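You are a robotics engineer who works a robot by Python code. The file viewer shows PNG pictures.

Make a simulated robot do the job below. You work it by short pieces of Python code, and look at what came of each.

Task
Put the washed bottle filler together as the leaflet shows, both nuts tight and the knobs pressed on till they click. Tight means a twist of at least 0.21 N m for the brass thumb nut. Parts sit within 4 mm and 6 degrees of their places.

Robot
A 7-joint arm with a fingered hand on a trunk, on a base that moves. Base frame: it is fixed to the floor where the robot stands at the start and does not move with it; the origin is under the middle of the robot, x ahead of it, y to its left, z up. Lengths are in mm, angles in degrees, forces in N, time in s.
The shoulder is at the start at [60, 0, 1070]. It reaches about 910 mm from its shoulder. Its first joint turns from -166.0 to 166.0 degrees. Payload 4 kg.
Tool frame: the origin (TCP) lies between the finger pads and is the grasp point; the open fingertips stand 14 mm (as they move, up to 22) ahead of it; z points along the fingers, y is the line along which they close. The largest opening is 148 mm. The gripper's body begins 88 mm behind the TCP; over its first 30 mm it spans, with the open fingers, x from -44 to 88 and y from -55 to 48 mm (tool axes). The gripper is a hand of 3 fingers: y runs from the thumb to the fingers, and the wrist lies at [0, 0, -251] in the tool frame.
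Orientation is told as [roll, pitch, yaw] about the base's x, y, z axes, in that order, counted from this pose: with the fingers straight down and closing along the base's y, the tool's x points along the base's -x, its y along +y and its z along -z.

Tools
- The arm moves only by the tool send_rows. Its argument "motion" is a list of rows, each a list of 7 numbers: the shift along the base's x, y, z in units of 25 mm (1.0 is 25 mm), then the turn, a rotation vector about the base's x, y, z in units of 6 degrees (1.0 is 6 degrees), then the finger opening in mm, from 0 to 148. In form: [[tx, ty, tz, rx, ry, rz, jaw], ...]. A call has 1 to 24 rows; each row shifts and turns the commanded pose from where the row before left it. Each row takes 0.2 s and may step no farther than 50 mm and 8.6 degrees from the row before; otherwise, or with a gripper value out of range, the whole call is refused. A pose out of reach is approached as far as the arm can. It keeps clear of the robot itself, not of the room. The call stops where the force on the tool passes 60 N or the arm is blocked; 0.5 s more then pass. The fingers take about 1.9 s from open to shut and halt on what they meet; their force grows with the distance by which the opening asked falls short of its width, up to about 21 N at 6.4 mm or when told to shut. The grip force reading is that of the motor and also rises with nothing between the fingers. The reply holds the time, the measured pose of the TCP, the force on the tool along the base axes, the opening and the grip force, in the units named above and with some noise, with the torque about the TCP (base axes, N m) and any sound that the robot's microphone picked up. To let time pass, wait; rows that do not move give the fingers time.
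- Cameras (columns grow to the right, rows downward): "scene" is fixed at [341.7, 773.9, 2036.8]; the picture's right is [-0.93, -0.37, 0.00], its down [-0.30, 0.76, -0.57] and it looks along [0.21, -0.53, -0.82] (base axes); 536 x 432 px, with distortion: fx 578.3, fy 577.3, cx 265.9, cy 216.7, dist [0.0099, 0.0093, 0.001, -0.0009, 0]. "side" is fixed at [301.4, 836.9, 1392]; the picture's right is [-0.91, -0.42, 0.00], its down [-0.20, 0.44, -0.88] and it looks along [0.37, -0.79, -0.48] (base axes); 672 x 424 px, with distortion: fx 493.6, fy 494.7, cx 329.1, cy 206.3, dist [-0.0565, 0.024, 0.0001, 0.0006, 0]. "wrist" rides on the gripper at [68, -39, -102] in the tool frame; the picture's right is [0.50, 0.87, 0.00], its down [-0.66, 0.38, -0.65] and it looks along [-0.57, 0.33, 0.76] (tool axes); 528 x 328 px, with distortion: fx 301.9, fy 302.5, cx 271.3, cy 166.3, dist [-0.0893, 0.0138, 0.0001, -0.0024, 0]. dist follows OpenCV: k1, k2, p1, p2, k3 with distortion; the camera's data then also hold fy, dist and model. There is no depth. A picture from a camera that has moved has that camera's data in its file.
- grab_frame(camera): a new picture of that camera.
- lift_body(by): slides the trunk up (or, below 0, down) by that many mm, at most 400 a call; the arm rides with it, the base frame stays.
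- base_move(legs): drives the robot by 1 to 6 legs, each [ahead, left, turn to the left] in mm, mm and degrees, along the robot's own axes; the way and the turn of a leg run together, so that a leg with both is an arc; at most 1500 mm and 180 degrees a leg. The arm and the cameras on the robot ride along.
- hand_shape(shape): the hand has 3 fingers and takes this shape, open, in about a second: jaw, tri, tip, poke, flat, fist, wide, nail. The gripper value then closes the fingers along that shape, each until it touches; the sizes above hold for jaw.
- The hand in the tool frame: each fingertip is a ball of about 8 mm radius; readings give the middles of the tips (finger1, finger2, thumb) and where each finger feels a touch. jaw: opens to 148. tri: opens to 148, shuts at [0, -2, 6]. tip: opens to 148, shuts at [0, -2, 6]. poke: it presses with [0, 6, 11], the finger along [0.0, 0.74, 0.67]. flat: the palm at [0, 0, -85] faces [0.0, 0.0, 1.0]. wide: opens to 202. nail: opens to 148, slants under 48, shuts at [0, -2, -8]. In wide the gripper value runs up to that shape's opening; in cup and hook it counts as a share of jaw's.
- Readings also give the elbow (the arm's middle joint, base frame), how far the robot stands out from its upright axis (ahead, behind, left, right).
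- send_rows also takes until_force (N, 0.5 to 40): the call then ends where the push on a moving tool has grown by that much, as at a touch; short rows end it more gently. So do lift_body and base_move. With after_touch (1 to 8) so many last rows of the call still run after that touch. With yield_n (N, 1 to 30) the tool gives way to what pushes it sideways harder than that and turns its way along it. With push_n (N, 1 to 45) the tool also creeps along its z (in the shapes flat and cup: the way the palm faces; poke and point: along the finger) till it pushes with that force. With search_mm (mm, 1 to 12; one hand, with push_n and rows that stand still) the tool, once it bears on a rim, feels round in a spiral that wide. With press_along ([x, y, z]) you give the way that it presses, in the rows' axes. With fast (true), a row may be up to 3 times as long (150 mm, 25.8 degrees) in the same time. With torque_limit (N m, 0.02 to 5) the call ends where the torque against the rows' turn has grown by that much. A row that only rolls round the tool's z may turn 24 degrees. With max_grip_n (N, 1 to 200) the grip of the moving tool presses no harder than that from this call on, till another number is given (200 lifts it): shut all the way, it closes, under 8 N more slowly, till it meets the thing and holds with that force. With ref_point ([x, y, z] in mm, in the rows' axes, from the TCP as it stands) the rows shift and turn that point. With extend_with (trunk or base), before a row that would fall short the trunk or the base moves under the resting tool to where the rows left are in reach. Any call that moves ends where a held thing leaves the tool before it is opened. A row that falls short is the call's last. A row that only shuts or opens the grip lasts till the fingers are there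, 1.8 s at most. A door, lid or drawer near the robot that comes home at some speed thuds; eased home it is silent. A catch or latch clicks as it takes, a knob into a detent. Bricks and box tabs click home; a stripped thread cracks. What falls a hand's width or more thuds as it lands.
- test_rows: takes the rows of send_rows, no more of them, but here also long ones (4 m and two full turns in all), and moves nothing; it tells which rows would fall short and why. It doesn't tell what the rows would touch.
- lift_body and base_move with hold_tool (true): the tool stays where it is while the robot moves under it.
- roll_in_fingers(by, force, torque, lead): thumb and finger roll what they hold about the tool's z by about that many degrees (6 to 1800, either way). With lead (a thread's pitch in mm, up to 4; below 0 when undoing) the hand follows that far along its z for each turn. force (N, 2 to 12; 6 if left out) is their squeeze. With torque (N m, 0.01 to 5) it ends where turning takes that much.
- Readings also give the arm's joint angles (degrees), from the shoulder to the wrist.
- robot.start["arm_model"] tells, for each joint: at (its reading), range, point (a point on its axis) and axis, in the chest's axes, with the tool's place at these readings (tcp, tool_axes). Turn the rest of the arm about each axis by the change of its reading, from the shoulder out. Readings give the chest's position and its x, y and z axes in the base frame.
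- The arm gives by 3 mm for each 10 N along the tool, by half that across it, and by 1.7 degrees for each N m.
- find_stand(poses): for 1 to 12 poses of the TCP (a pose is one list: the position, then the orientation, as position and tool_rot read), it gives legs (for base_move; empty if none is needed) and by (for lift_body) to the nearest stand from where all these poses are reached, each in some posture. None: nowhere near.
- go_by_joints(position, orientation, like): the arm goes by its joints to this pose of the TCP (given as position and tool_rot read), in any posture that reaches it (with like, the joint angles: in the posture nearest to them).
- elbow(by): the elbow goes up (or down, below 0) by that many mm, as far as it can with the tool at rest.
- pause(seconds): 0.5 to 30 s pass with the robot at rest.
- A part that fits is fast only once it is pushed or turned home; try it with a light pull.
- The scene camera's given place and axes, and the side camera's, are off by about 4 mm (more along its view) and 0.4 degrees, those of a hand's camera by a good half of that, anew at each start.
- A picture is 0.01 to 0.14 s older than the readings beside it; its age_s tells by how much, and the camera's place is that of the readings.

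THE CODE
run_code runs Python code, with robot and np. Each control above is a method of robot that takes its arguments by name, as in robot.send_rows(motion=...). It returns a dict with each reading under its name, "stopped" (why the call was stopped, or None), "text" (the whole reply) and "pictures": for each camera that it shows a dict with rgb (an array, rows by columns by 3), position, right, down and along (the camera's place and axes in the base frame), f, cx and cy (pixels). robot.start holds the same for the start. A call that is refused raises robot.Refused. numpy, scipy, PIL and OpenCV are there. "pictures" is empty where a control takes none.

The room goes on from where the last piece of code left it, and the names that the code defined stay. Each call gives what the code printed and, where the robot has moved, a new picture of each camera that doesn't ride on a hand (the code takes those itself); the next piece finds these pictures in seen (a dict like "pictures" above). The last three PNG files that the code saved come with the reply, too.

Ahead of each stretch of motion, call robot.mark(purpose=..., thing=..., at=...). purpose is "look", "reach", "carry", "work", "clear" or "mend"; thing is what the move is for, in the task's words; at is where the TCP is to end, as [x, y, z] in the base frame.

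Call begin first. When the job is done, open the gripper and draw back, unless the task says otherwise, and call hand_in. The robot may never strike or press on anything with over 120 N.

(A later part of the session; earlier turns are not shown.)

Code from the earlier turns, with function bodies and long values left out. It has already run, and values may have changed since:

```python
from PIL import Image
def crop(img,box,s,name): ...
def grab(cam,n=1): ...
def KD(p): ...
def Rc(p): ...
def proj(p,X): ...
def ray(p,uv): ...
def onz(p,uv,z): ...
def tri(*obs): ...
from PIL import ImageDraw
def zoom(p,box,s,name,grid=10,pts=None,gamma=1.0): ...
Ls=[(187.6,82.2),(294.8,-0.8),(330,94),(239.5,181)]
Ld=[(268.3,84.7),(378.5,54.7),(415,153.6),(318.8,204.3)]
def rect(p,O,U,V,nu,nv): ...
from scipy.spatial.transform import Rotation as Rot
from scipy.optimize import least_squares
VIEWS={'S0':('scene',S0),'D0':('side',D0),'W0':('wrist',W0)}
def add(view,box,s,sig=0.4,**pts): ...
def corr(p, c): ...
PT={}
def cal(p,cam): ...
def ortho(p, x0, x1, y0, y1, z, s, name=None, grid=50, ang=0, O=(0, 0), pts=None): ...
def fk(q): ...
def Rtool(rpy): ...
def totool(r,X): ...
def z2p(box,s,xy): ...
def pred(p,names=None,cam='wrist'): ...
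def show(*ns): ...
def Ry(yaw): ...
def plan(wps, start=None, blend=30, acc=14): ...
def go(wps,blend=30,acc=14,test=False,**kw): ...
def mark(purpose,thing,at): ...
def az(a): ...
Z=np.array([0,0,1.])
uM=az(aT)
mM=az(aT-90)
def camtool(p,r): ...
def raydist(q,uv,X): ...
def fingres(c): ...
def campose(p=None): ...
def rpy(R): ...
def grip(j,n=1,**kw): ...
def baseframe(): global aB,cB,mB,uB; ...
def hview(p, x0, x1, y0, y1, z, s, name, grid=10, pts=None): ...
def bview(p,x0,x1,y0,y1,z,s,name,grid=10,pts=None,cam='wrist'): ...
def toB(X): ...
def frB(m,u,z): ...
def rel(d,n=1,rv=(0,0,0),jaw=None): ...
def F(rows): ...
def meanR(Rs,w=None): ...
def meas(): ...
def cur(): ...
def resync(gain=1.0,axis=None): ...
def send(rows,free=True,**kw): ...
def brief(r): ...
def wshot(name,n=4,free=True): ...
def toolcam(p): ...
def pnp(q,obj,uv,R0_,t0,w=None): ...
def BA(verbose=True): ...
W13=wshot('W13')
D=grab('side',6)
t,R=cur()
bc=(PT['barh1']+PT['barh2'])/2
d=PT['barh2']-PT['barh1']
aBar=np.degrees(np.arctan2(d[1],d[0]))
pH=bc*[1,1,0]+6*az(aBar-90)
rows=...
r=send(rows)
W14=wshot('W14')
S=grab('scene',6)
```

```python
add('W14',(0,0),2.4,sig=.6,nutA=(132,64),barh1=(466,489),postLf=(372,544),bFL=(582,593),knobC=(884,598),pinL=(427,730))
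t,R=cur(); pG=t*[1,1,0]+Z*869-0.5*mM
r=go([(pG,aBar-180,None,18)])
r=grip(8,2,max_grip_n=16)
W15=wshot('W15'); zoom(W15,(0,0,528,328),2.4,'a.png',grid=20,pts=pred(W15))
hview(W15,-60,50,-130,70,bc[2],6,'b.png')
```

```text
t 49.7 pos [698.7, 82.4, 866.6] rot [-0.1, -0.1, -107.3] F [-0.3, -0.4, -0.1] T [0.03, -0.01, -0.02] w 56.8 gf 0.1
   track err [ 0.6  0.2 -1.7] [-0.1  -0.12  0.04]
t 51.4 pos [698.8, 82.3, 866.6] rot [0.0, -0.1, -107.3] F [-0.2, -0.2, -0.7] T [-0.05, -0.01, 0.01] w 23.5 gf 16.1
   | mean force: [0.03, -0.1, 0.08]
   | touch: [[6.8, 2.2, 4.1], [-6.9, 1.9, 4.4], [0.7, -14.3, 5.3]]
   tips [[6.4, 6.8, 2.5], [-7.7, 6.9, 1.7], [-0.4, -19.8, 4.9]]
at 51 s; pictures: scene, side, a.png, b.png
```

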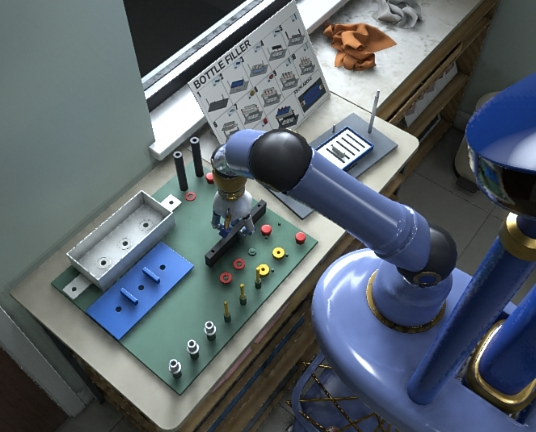

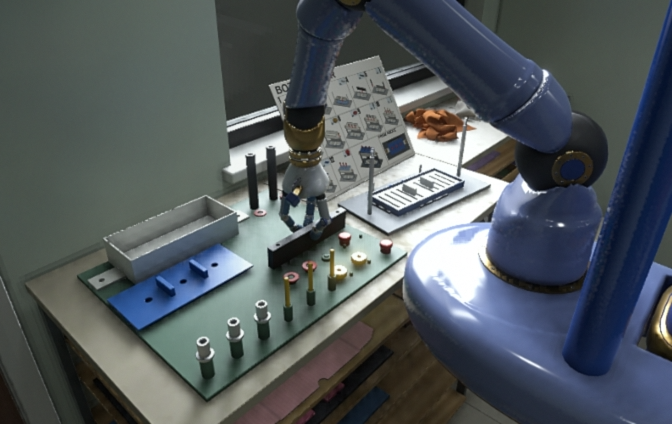

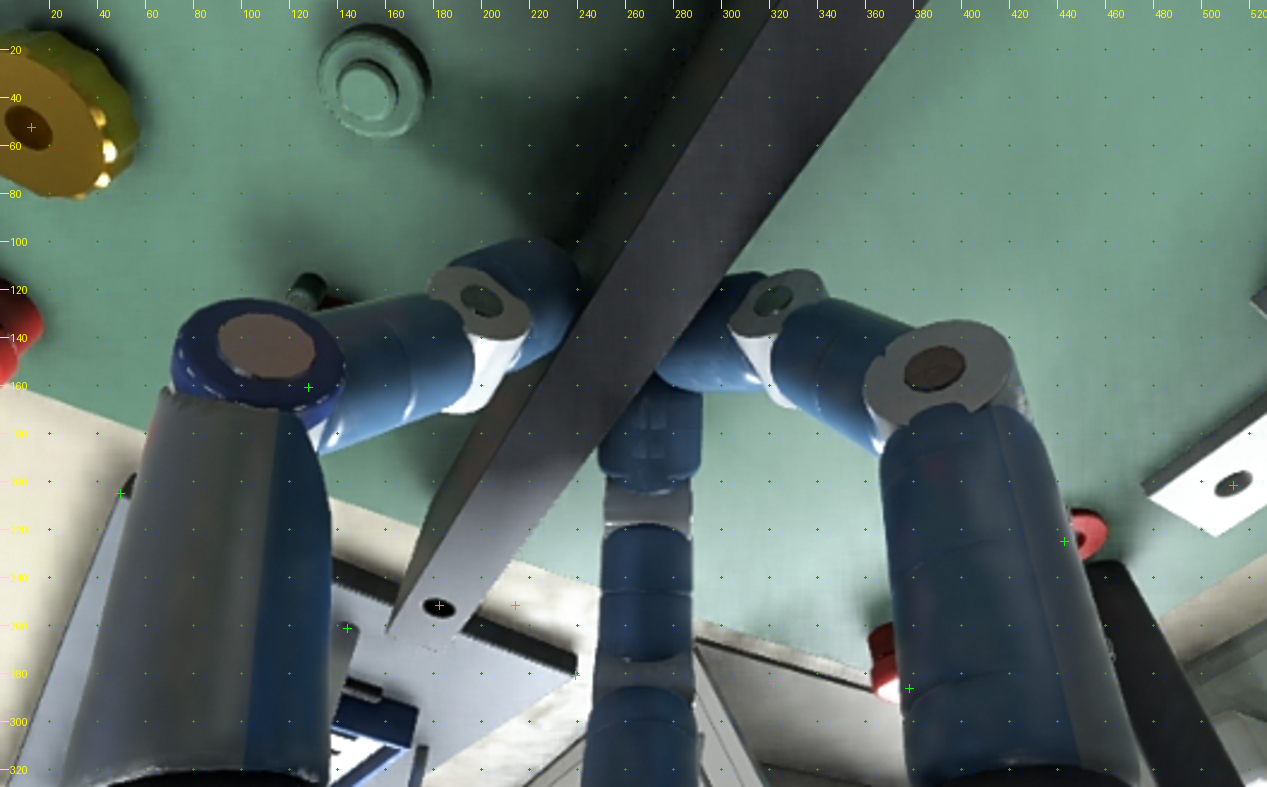

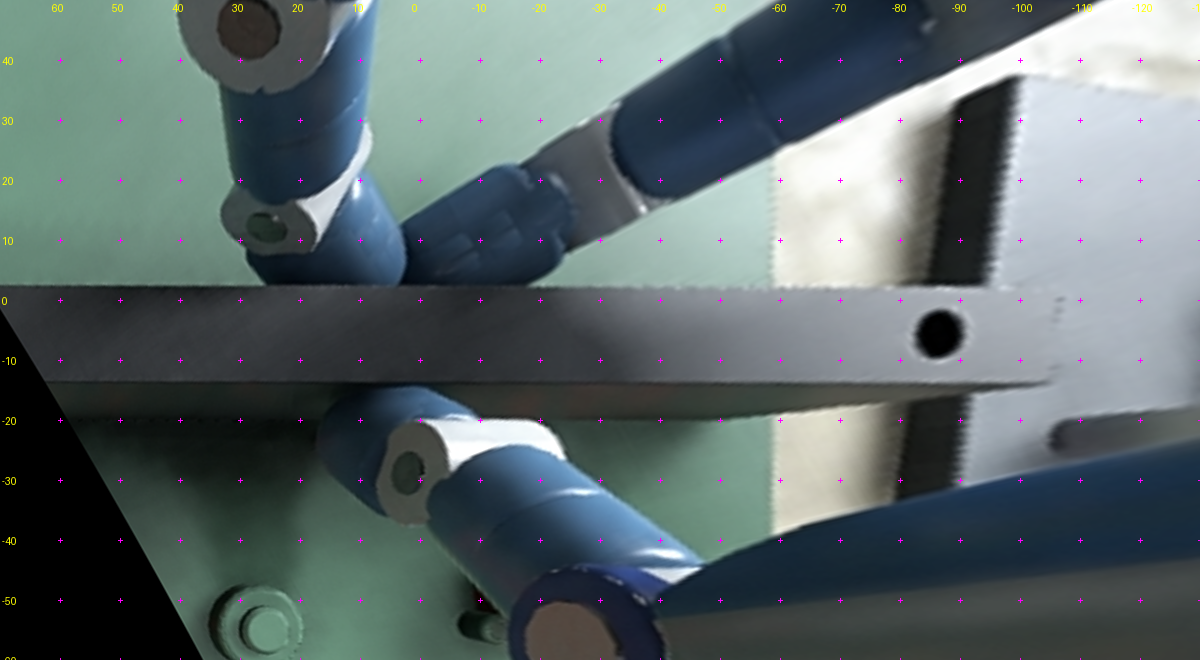

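```python
t,R=cur(); pP=frB(68+6,0.3,0)
mark('carry','black bar',pP+Z*872)
r=go([(t+Z*45,None,None,22),(frB(78,250,1005),None,None,47),(pP+Z*1005+20*uB,aB-180,None,47),(pP+Z*914,None,None,30)],blend=[20,50,45])
print(r['fingertips'])
W16=wshot('W16'); zoom(W16,(0,0,528,328),2.4,'a.png',grid=20,pts=pred(W16))
zt=campose(W16)[0][2]+7.3
bview(W16,20,110,-130,70,zt,6,'b.png',pts=[(68,-85,4)])
D=grab('side',6); zoom(D,(350,120,480,220),9,'c.png')
```

```text
t 55.1 pos [624.9, -265.1, 911.7] rot [0.0, -0.3, -115.7] F [0.4, -0.1, -2.0] T [0.02, -0.01, -0.02] w 24.4 gf 16.1
   | touch: [[3.9, 5.0, 2.7], [-3.8, 4.9, 3.2], [0.2, -13.7, 4.5]]
   track err [ 1.2 -0.4 -1.9] [ 0.03 -0.28  0.25]
[[6.5, 8.5, 1.3], [-6.1, 7.6, 1.0], [-0.4, -19.8, 4.9]]
at 55 s; pictures: scene, side, a.png, b.png, c.png
```

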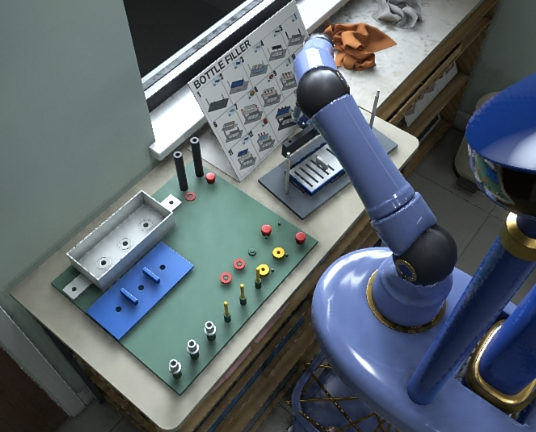

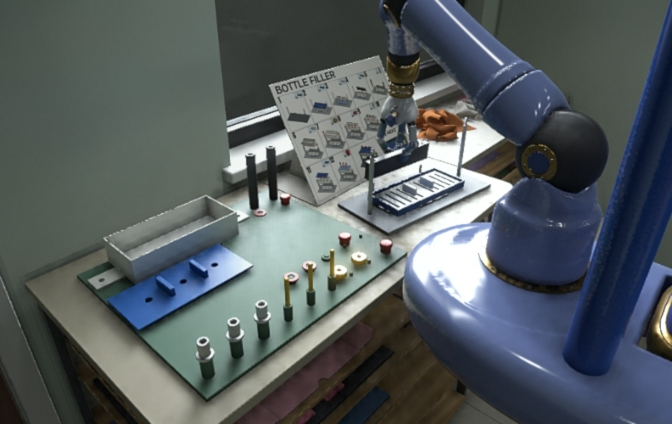

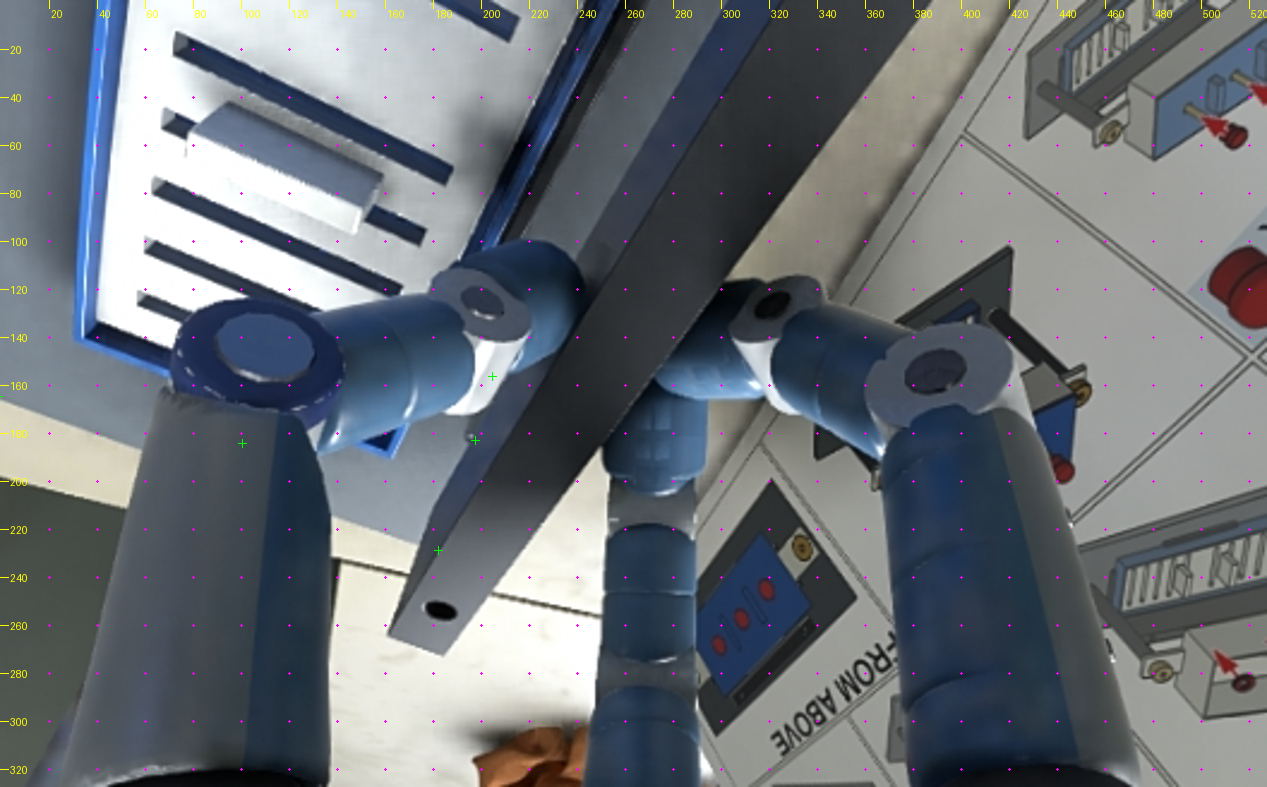

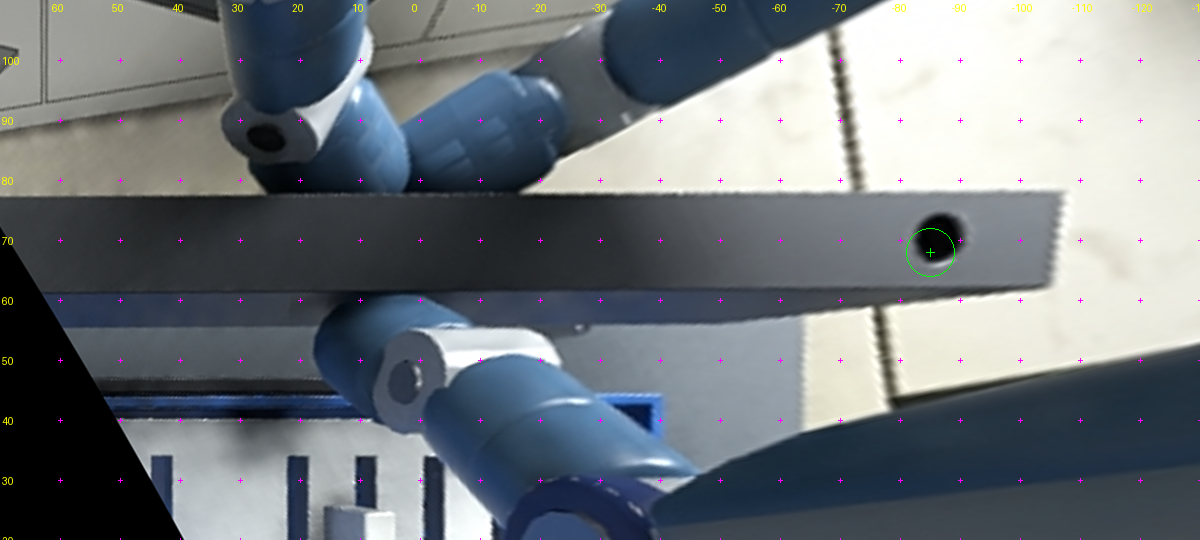

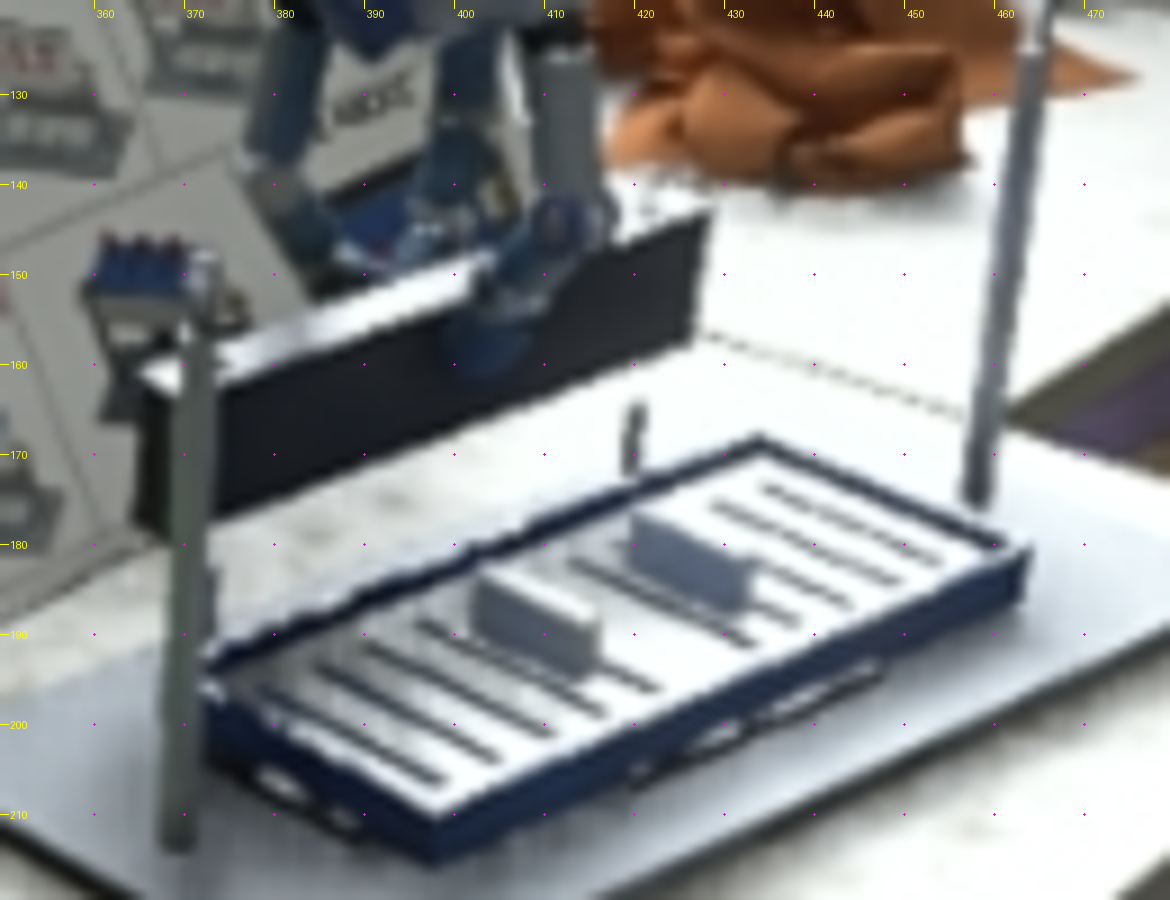

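```python
from scipy.ndimage import map_coordinates, gaussian_filter
def edgesearch(img,uv,nrm,rad=3.0):
    ss=np.arange(-rad,rad+.01,.25); P=uv[:,None,:]+ss[None,:,None]*nrm[:,None,:]
    tg=np.c_[-nrm[:,1],nrm[:,0]]; g=0
    for c in range(3):
        v=0
        for o in (-.8,0,.8):
            Q=P+o*tg[:,None,:]
            v=v+map_coordinates(img[...,c],[Q[...,1]+.5*nrm[:,None,1],Q[...,0]+.5*nrm[:,None,0]],order=1,mode='nearest')-map_coordinates(img[...,c],[Q[...,1]-.5*nrm[:,None,1],Q[...,0]-.5*nrm[:,None,0]],order=1,mode='nearest')
        g=g+(v/3)**2
    g=np.sqrt(g); gw=g*np.exp(-.5*(ss/(rad*1.2))**2); k=gw.argmax(1); off=np.zeros(len(uv))
    for i in range(len(uv)):
        w=np.clip(g[i]-.5*g[i,k[i]],0,None)*(np.abs(ss-ss[k[i]])<1.3); off[i]=(w*ss).sum()/max(w.sum(),1e-9)
    return uv+off[:,None]*nrm,g[np.arange(len(uv)),k]
def seg(a,b,n): a=np.array(a,float);b=np.array(b,float); return a+np.linspace(0,1,n)[:,None]*(b-a),np.tile((b-a)/np.linalg.norm(b-a),(n,1))
def circ(c,r,n=16,a0=0,a1=360):
    a=np.radians(np.linspace(a0,a1,n,endpoint=(a1-a0<360))); return np.array(c,float)+r*np.c_[np.cos(a),np.sin(a),0*a],np.c_[-np.sin(a),np.cos(a),0*a]
def cat(*L): return np.vstack([l[0] for l in L]),np.vstack([l[1] for l in L])
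def place(M,t,R): return M[0]@R.T+t,M[1]@R.T
def fitedges(views,model,x0,prior=None,rads=(4,2.5,1.5,1.5),ming=4,name=None,box=None,s=4):
    # views: list of (calibrated camera with rgbf); model(x,k,cam)->(points,tangents) in the camera's world
    x=np.array(x0,float)
    for rad in rads:
        data=[]
        for k,q in enumerate(views):
            X,T=model(x,k,q); uv=proj(q,X); d=proj(q,X+.2*T)-uv; d/=np.linalg.norm(d,axis=1)[:,None]; n=np.c_[-d[:,1],d[:,0]]
            e,g=edgesearch(q['rgbf'],uv,n,rad); H,Wd=q['rgbf'].shape[:2]
            ok=(g>ming)&(uv[:,0]>2)&(uv[:,0]<Wd-3)&(uv[:,1]>2)&(uv[:,1]<H-3); data.append((e,n,ok))
        def f(x):
            r=[(((proj(q,model(x,k,q)[0])-data[k][0])*data[k][1]).sum(1)*data[k][2])/.4 for k,q in enumerate(views)]
            if prior is not None: r.append((x-x0)/np.array(prior,float))
            return np.concatenate(r)
        sol=least_squares(f,x,loss='cauchy',f_scale=1.5,diff_step=None); x=sol.x
    rr=sol.fun[:sum(len(d[2]) for d in data)][np.concatenate([d[2] for d in data])]*.4
    sd=np.sqrt(np.diag(np.linalg.pinv(sol.jac.T@sol.jac)))
    print('fit',x.round(2),'sd',sd.round(2),'n',len(rr),'med',np.median(np.abs(rr)).round(2),'out',(np.abs(rr)>1).sum())
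    if name:
        ims=[]
        for k,q in enumerate(views):
            uv=proj(q,model(x,k,q)[0]); H,Wd=q['rgbf'].shape[:2]
            bx=box if (box is not None and k==0) else (int(max(uv[:,0].min()-15,0)),int(max(uv[:,1].min()-15,0)),int(min(uv[:,0].max()+15,Wd)),int(min(uv[:,1].max()+15,H)))
            sc=min(12,900/(bx[3]-bx[1]),(1300/len(views))/(bx[2]-bx[0]))
            im=zoom(q,bx,sc,None,grid=0,gamma=.8); dr=ImageDraw.Draw(im)
            for (u,v),e,ok in zip(uv,data[k][0],data[k][2]):
                a,b=(u-bx[0]+.5)*sc,(v-bx[1]+.5)*sc; dr.ellipse([a-1.3,b-1.3,a+1.3,b+1.3],fill=(0,255,0) if ok else (255,0,255))
            ims.append(im)
        im=Image.new('RGB',(sum(i.width for i in ims),max(i.height for i in ims))); o=0
        for i in ims: im.paste(i,(o,0)); o+=i.width
        im.save(name)
    return x
RB=np.c_[mB,uB,Z]
def poseB(x): return frB(*x[:3]),RB@Rot.from_rotvec(np.radians(x[3:6])).as_matrix()
def barM(h=47,w=8,L=105,hu=85.06):
    return cat(seg((-w,62,0),(-w,22,0),14),seg((-w,-25,0),(-w,-100,0),16),seg((w,62,0),(w,32,0),12),seg((w,-25,0),(w,-100,0),16),seg((-w+2,-L,0),(w-2,-L,0),8),seg((-w,55,-h),(-w,-5,-h),14),seg((-w,-85,-h),(-w,-100,-h),4),seg((-w,-L,-4),(-w,-L,-h+4),10),circ((0,-hu,0),4,14))
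x=fitedges([cal(W16,'wrist')],lambda x,k,q:place(barM(),*poseB(x)),[69.6,0,zt,0,-3.6,0.3],name='a.png')
tb,Rb=poseB(x)
for u in (85.06,-85.06): print(toB(tb+Rb@np.array([0,u,-47])).round(1))
print(toB(PT['pinL']),toB(PT['pinR']),toB(campose(W16)[0]))
zoom(W16,(150,140,230,240),9,'b.png',pts=pred(W16),gamma=.7)
```

```text
fit [ 69.55  -2.32 919.52   0.15  -3.85   0.4 ] sd [0.1  0.72 0.28 0.18 0.09 0.05] n 107 med 0.13 out 1
[ 72.1  82.9 872.8]
[ 73.3 -87.3 872.4]
[ 67.48778735  85.27483971 862.85218532] [ 68.13450321 -84.80012082 862.92443986] [ 74.99485556   0.42269248 912.55739951]
at 55 s; pictures: a.png, b.png
```

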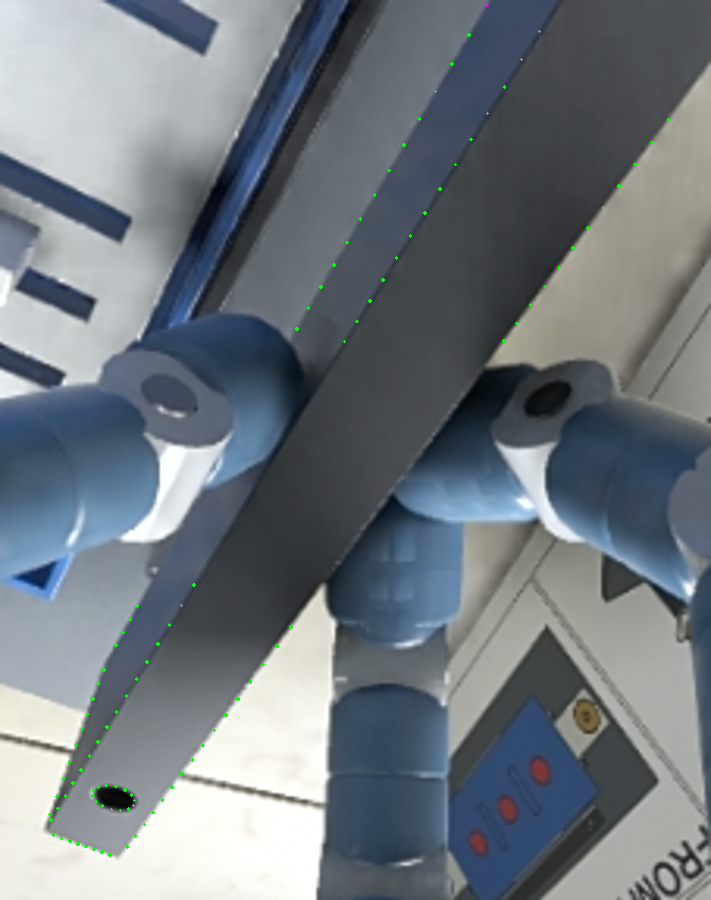

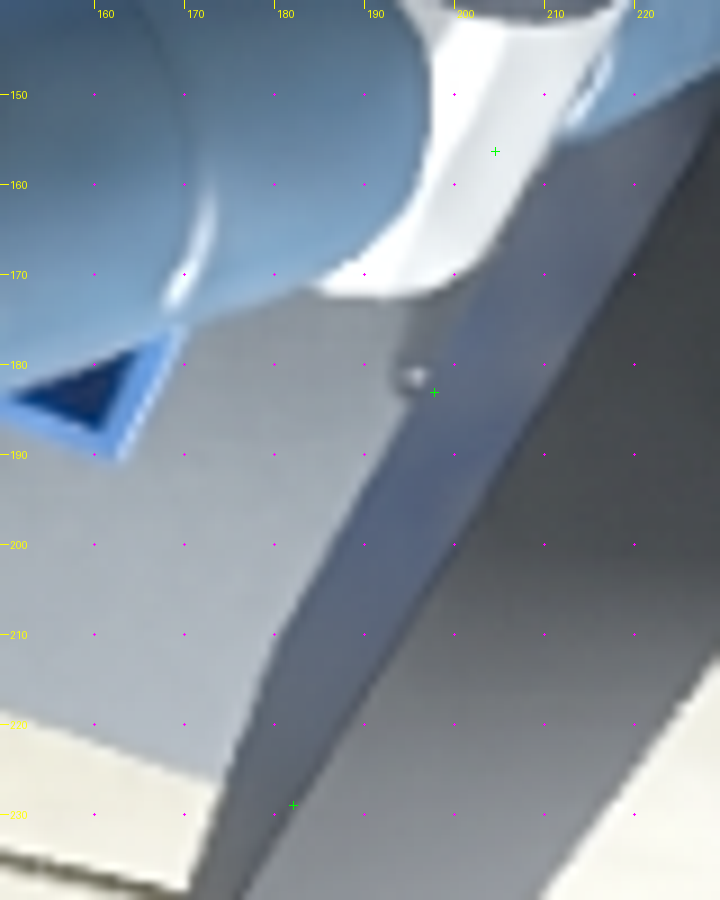

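```python
add('W15',(0,0),2.4,sig=.6,nutA=(28,128),bFL=(576,676),ear1=(1233,484)); add('W16',(150,140),9,sig=.7,pinR=(426,373)); add('W16',(0,0),2.4,tNR=(74,339),tFR=(392,459))
add('W7',(0,0),1,sig=.6,tFR=(234.2,259.3)); add('W14',(0,0),2.4,sig=.6,tFL=(432,662)); S1=grab('scene',8); VIEWS['S1']=('scene',S1); D1=grab('side',8); VIEWS['D1']=('side',D1)
BA(); baseframe(); show('barh1','barh2','tFR')
bc=(PT['barh1']+PT['barh2'])/2; d=PT['barh2']-PT['barh1']; aBar=np.degrees(np.arctan2(d[1],d[0])); Rbar=np.c_[az(aBar-90),az(aBar),Z]
def m14(x,k,q):
    w,h,L,r=x[1:5]; 
    M=cat(seg((-w,48,0),(-w,-100,0),30),seg((w,55,0),(w,-100,0),30),seg((-w+2,-L,0),(w-2,-L,0),8),seg((-w,60,-h),(-w,-100,-h),24),seg((-w,-L,-4),(-w,-L,-h+4),10),circ((0,-85.06,0),r,14))
    return place(M,bc+x[0]*az(aBar-90),Rbar@Rot.from_rotvec([0,0,np.radians(x[5])]).as_matrix())
xd=fitedges([CV['W14']],m14,[0,8,47,105,4,0],name='a.png')
def m16(x,k,q):
    w,h,L=xd[1:4]
    if k==0: M=barM(h,w,L)
    else: M=cat(seg((-w,75,0),(-w,25,0),8),seg((-w,-55,0),(-w,-100,0),6),seg((-w,80,-h),(-w,-100,-h),20),seg((-w,-L,-4),(-w,-L,-h+4),10),seg((w,L,-22),(w,L,-h+3),8))
    return place(M,*poseB(x))
x=fitedges([CV['W16']],m16,[69.6,-1,zt,0,-3.8,0.4])
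x=fitedges([CV['W16'],cal(D1,'side')],m16,x,name='b.png',rads=(2.5,1.5,1.5))
tb,Rb=poseB(x)
for u in (85.06,-85.06): print(toB(tb+Rb@np.array([0,u,-xd[2]])).round(1))
print(toB(PT['pinL']),toB(PT['pinR']),toB(campose(W16)[0]))
```

```text
{'scene': array([ 0.75, -0.12,  2.85, -0.11,  0.02, -0.03]), 'side': array([ 3.46, -2.31,  2.6 , -0.14, -0.02, -0.08]), 'wrist': array([ 2.71,  0.61, -4.01, -0.04,  0.37,  0.16])} cost 51.6 n 186 fing [-0.2  0.8 -0.8]
W0 [ 0.3  1.6 -0.4]; W1 [ 0.8  0.7 -0.8]; W11 [0.1 0.  0.1]; W12 [-0.2 -0.3 -0.2]; W14 [ 0.2 -0.2  0. ]; W15 [-0. -0.  0.]; W16 [0.2 0.5 0. ]; W2 [-1.  -0.3 -0. ]; W3 [-0.5 -0.3 -0.1]; W7 [ 1.  -0.9  0.5]; W8 [ 0.3  0.5 -0.1]; W9 [-0.1 -0.2  0.2]; 
out W1 tk2 [ 0.12 -1.04]
base [ 556.7 -232.4    0. ] 64.0 321.0
pinL 68.0 85.3 862.6; pinR 68.1 -84.7 862.8; bFL 83.9 185.4 832.6; bNL -84.2 185.2 832.7; bNR -84.7 -183.4 832.7; barh1 [667.    2.2 874.4]; barh2 [717.7 164.6 874.4]; tFR [ 548.5 -364.6  848.7]; 
fit [  0.06   7.74  46.32 104.73   3.77  -0.15] sd [0.03 0.03 0.68 0.16 0.1  0.03] n 113 med 0.13 out 2
fit [ 69.35   1.68 922.89   0.4   -4.04   0.47] sd [0.1  0.73 0.27 0.18 0.09 0.06] n 106 med 0.13 out 2
fit [ 69.59   0.29 922.23   0.47  -3.92   0.5 ] sd [0.08 0.38 0.2  0.14 0.08 0.05] n 158 med 0.19 out 3
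[ 72.   85.7 876.7]
[ 73.5 -84.4 875.3]
[ 67.95953413  85.26782766 862.61821789] [ 68.09279368 -84.68492896 862.75264693] [ 75.46592185   0.17047821 912.55739951]
at 55 s; pictures: a.png, b.png
```

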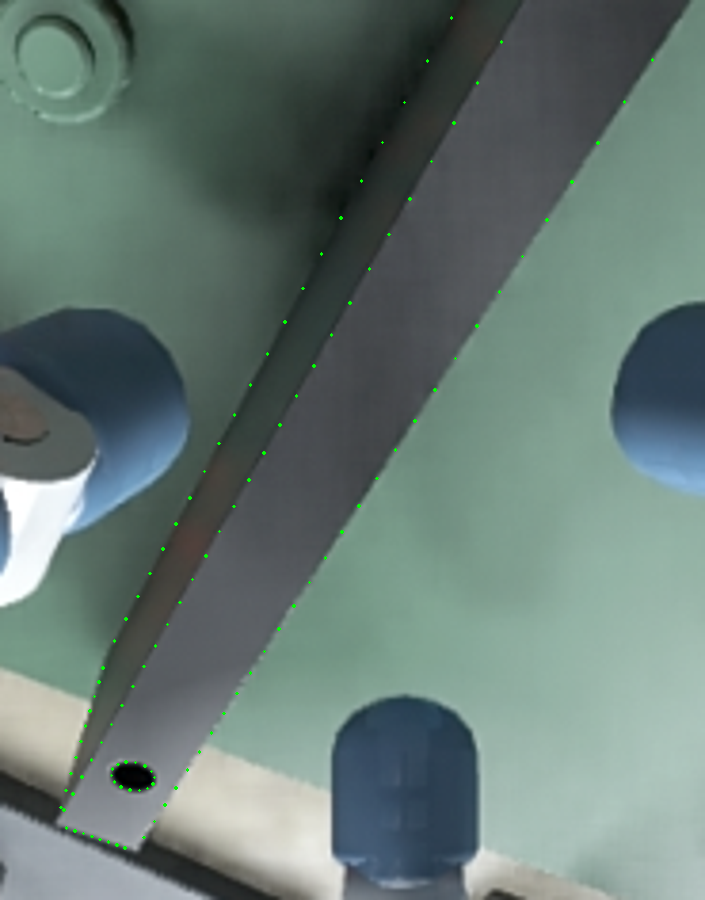

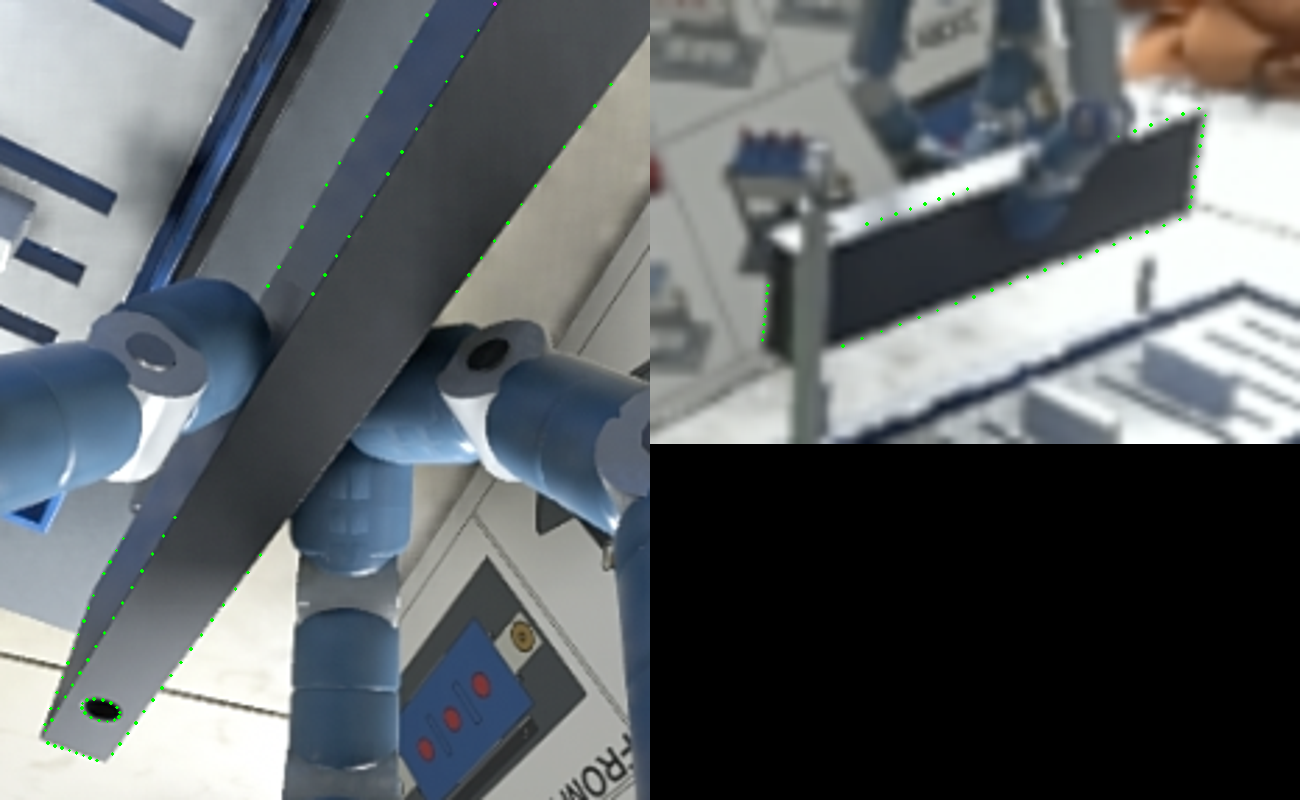

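```python
def retarget(t_obj,R_obj,t_new,R_new,start=None):
    t,R=start or cur(); dR=R_new@R_obj.T; return t_new+dR@(t-t_obj),dR@R
tn,Rn=retarget(tb,Rb,frB(68.0,0.4,tb[2]-7),RB)
print(toB(tn),rpy(Rn))
mark('carry','black bar',tn-Z*36)
r=go([(tn,Rn,None,6)])
r=send(rel(-12*Z,4)+rel(-28*Z,6),until_force=3)
print(toB(cur()[0]),r['fingertips'])
W17=wshot('W17',free=False); zoom(W17,(0,0,528,328),2.4,'a.png',grid=20,pts=pred(W17))
D=grab('side',6); zoom(D,(350,120,480,220),9,'c.png')
```

```text
[ 72.65790531   0.08830923 906.09727403] [  -3.91485226   -0.56752687 -116.41576017]
t 55.9 pos [622.6, -263.5, 905.7] rot [-4.1, -0.6, -116.6] F [-0.6, 0.1, -1.2] T [0.0, 0.01, -0.02] w 24.4 gf 16.2
   | touch: [[4.1, 4.2, 3.7], [-4.6, 3.9, 2.4], [-0.3, -14.0, 4.2]]
   track err [0.7 0.5 0.2] [-0.17 -0.05 -0.16]
t 58.6 pos [622.5, -264.7, 868.9] rot [-4.0, -0.6, -116.6] F [0.1, 0.1, 0.1] T [0.02, -0.03, 0.01] w 24.6 gf 15.9
   | touch: [[4.0, 4.6, 2.6], [-4.0, 4.9, 3.4], [-0.2, -14.4, 4.2]]
   | stopped in row 10: the force on the tool changed by as much as was asked; the commanded pose now lies on the row's line, as far along as the tool got
[ 72.77026461   0.31335155 868.80657768] [[6.5, 8.5, 1.3], [-6.1, 7.6, 1.0], [0.1, -18.9, 3.9]]
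at 59 s; pictures: scene, side, a.png, c.png
```

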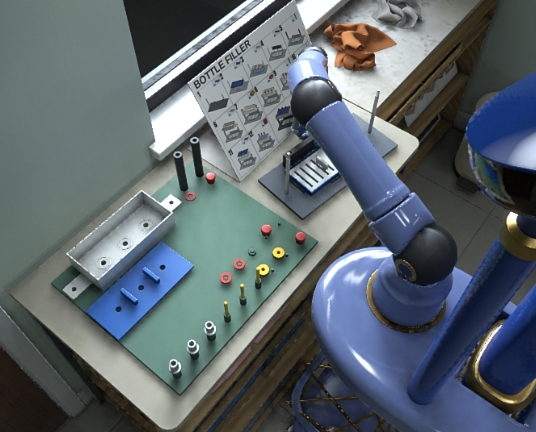

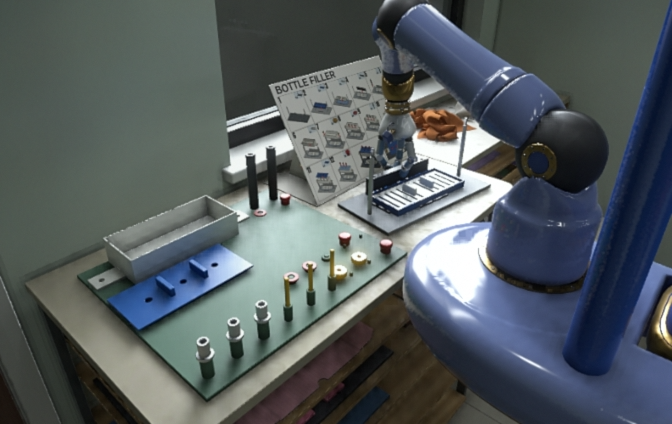

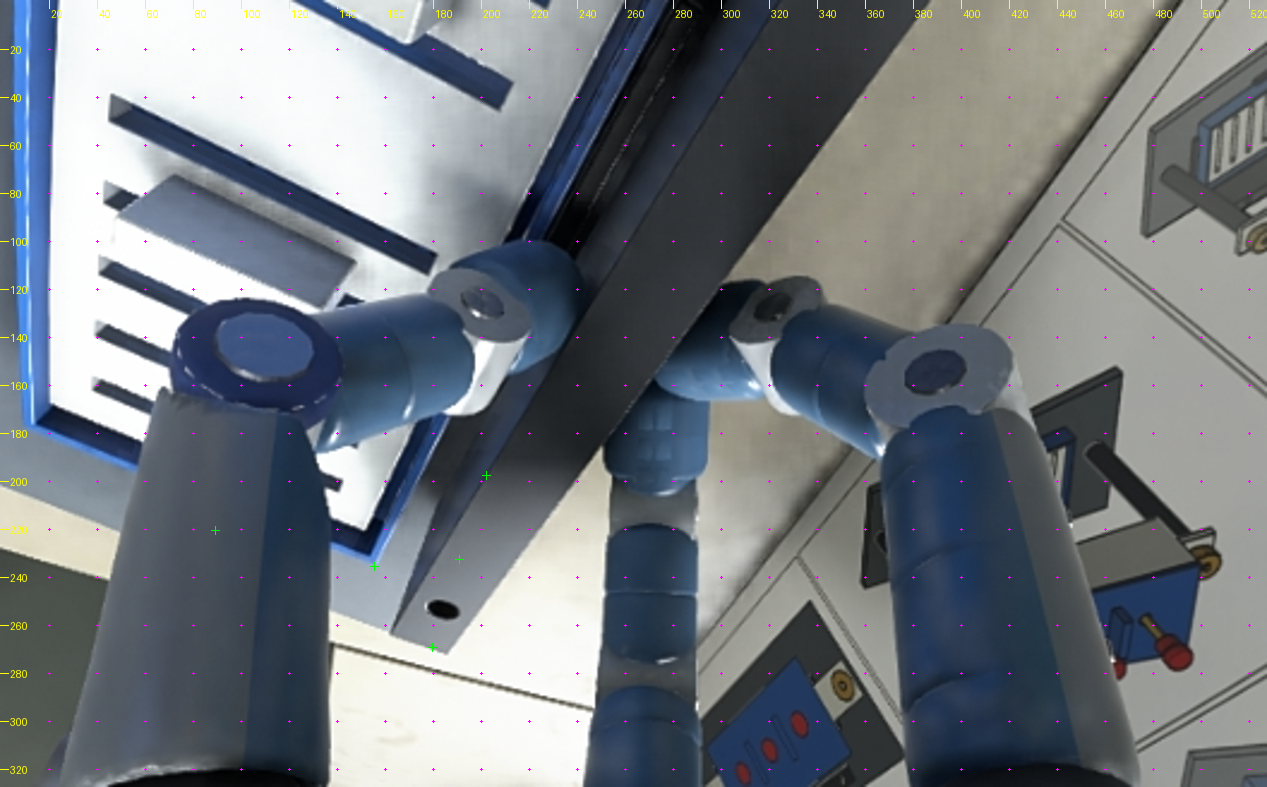

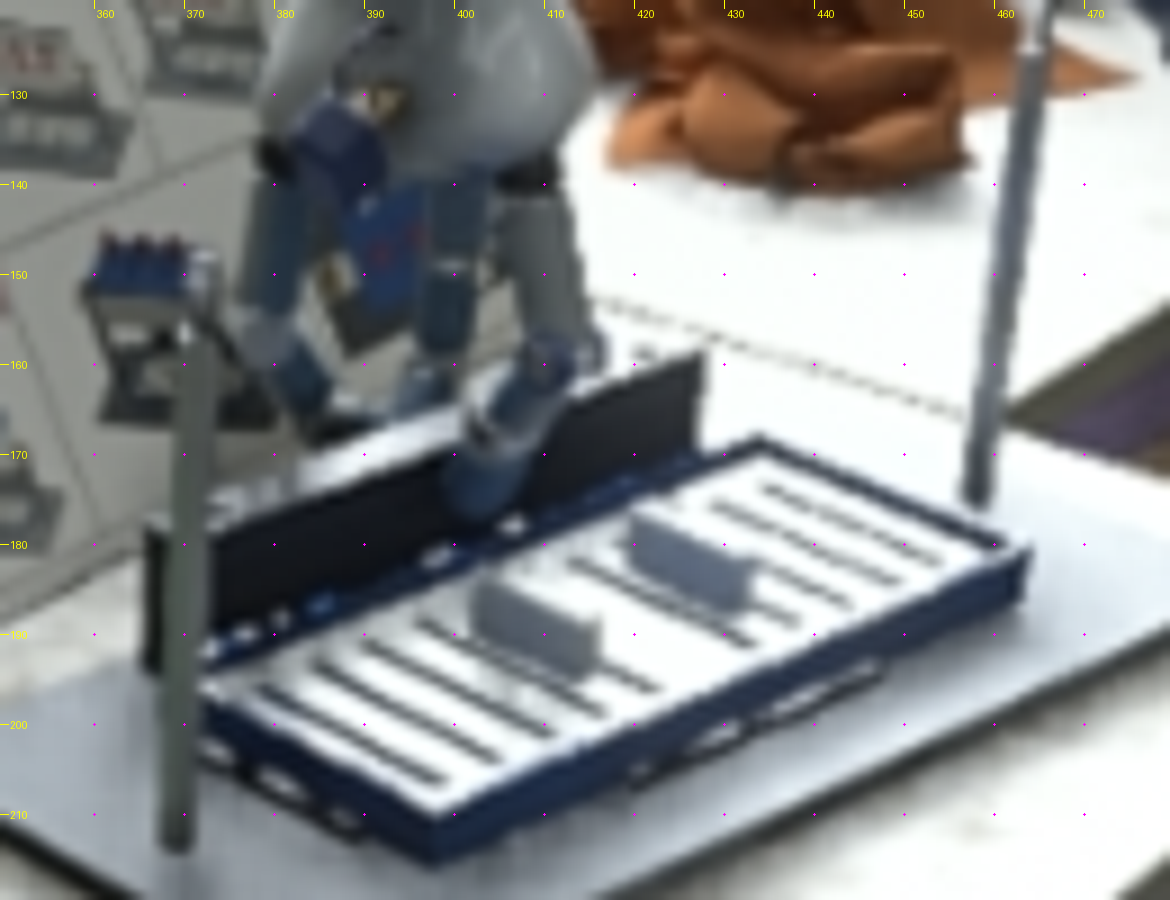

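```python
t,R=cur(); sB=PT['slvB'].copy(); sA=PT['slvA'].copy(); show('slvA','slvB')
LC=[tri((CV['S0'],a),(CV['D0'],b))[0] for a,b in zip(Ls,Ld)]; print([(round(X@mM),round(X@uM),round(X[2])) for X in LC], sA@mM,sA@uM)
mark('clear','black bar',t*[1,1,0]+Z*1010)
send(rel((0,0,0),1,jaw=46))
pH=sB*[1,1,0]+Z*990
rows=plan([(t+Z*35,None,46,22),(frB(72,30,1020),-110,46,47),((745,0,1020),-85,40,47),(pH+Z*14,-77.3,38,40),(pH,None,None,20)],blend=[15,50,60,12])
print(len(rows),robot.test_rows(motion=rows)['text'])
mark('reach','black sleeve',pH-Z*32)
r=send(rows); print(r['fingertips'],r['joint angles'])
W18=wshot('W18'); zoom(W18,(0,0,528,328),2.4,'a.png',grid=20,pts=pred(W18))
hview(W18,-70,40,-70,40,sB[2],8,'b.png',grid=5)
```

```text
slvA [865.8 -64.9 963.6]; slvB [884.1  -8.7 963.7]; 
[(898, 148, 1086), (896, -266, 1090), (755, -277, 823), (745, 147, 829)] 845.1923213147599 198.45857402228262
t 59.8 pos [622.5, -264.4, 869.1] rot [-4.0, -0.6, -116.6] F [-0.8, 0.4, 0.5] T [0.01, 0.04, -0.01] w 45.2 gf 0.1
   | mean force: [-0.04, -0.2, 0.34]
15 every row is in reach
fingertips at the last pose, as now bent (base frame): [[893.0, 20.0, 986.0], [904.0, -29.0, 986.0], [854.0, -15.0, 985.0]]
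t 63.2 pos [885.5, -6.4, 988.8] rot [-0.1, 0.1, -77.3] F [0.3, -0.2, -0.5] T [0.03, 0.01, 0.0] w 39.9 gf 0.0
   track err [ 1.   1.8 -0.9] [-0.1   0.15  0.01]
[[23.8, 13.1, 6.1], [-24.3, 12.9, 5.9], [0.3, -26.6, 5.6]] [-12.4, 64.0, -36.2, 42.6, 32.5, 80.5, -40.6]
at 63 s; pictures: scene, side, a.png, b.png
```

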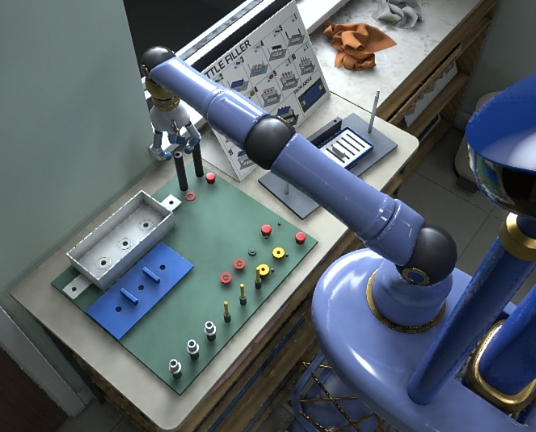

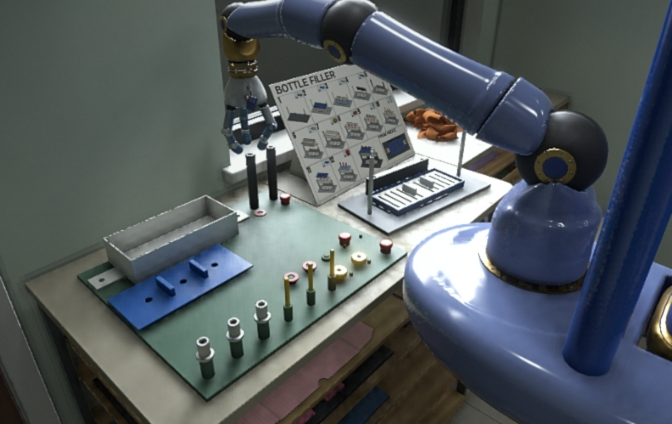

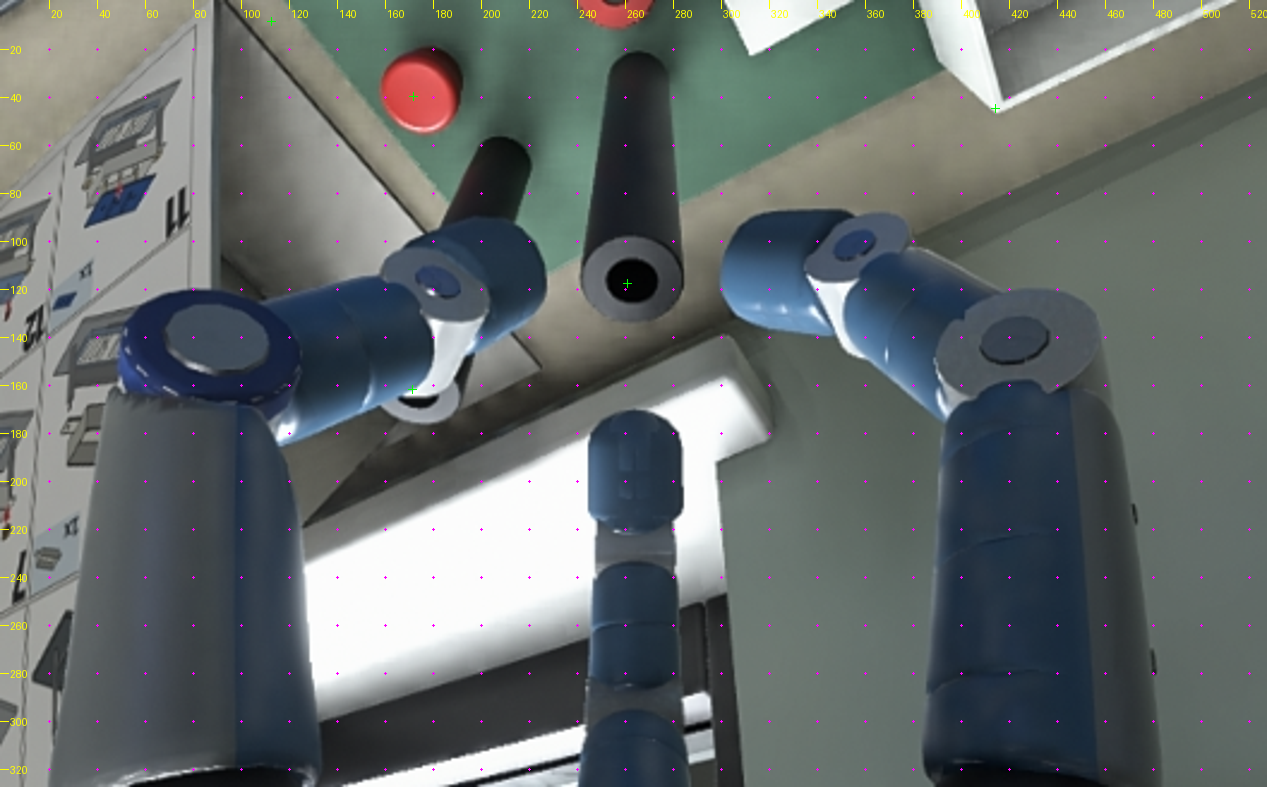

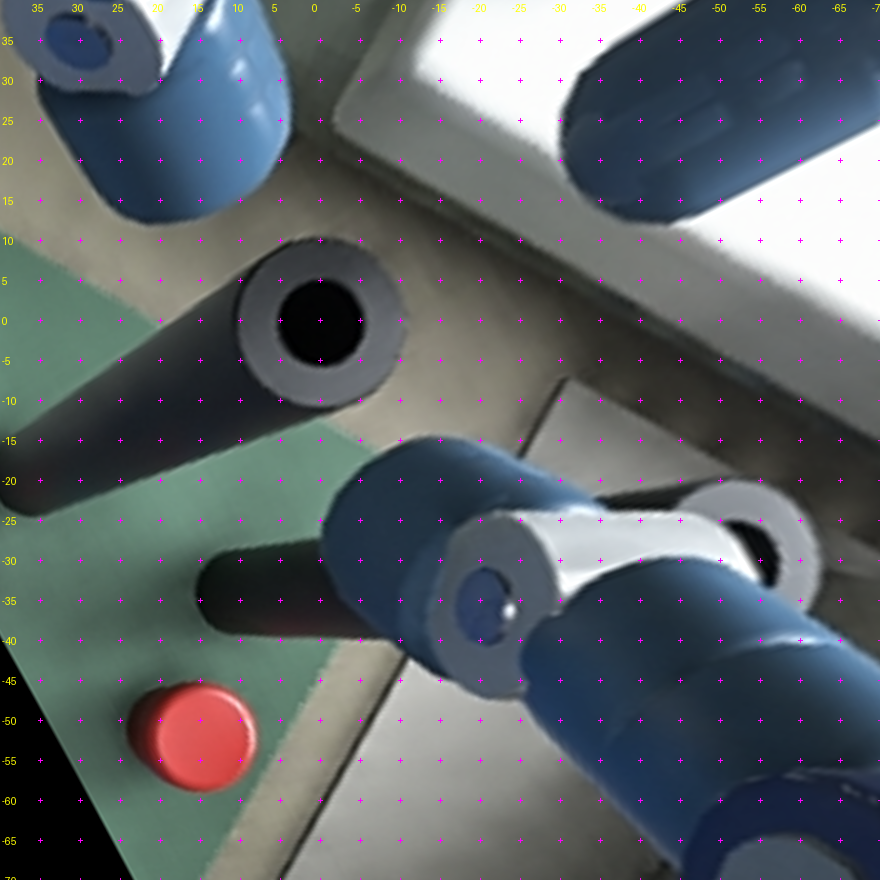

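```python
add('W18',(0,0),2.4,slvB=(632,280),knobC=(421,97),tk1=(997,111))
def cylsil(q,t,R,r,z0,z1,n):
    # the two outline lines of a cylinder about the local z axis, as seen from camera q (local coordinates)
    c=R.T@(q['position']-t); d=np.hypot(c[0],c[1]); a=np.arctan2(c[1],c[0]); b=np.arccos(min(r/d,1))
    return cat(*[seg((r*np.cos(a+s*b),r*np.sin(a+s*b),z0),(r*np.cos(a+s*b),r*np.sin(a+s*b),z1),n) for s in (-1,1)])
def facing(q,t,R):
    c=R.T@(q['position']-t); return np.degrees(np.arctan2(c[1],c[0]))
def mS(x,k,q):
    t=np.array(x[:3]); R=np.eye(3); a=facing(q,t,R)
    return place(cat(circ((0,0,0),x[3],20),circ((0,0,0),x[4],16),cylsil(q,t,R,x[3],-8,-x[5]+8,20),circ((0,0,-x[5]),x[3],10,a-65,a+65)),t,R)
xs=fitedges([cal(W18,'wrist')],mS,[*onz(cal(W18,'wrist'),(632/2.4-.5,280/2.4-.5),sB[2]),10.5,5.5,136],prior=[5,5,.5,1,1,5],name='a.png')
t18=campose(W18)[0]; t,R=cur()
pG=t+(xs[:3]-t18)*[1,1,0]; pG[2]=958
r=go([(pG,-77.3,None,16)])
r=grip(8,2,max_grip_n=14)
W19=wshot('W19'); zoom(W19,(0,0,528,328),2.4,'b.png',grid=20,pts=pred(W19))
```

```text
fit [884.61  -7.53 963.65  10.84   5.44 135.5 ] sd [0.2  0.24 0.5  0.06 0.06 0.82] n 86 med 0.17 out 1
t 64.3 pos [884.3, -8.3, 958.0] rot [0.0, 0.1, -77.3] F [0.0, 0.2, 0.1] T [0.0, 0.01, -0.01] w 39.9 gf 0.1
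   track err [ 0.5  0.2 -0.2] [ 0.    0.14 -0.01]
t 65.7 pos [885.8, -7.4, 957.9] rot [0.0, 0.1, -77.3] F [0.3, 0.6, -0.1] T [0.01, 0.02, 0.0] w 21.6 gf 14.2
   | mean force: [-0.25, -0.09, 0.11]
   | touch: [[9.3, 6.8, 4.7], [-10.1, 5.1, 4.0], [0.7, -11.0, 4.6]]
   tips [[13.8, 7.8, 4.8], [-13.4, 7.3, 4.2], [-0.4, -15.7, 5.0]]
at 66 s; pictures: scene, side, a.png, b.png
```

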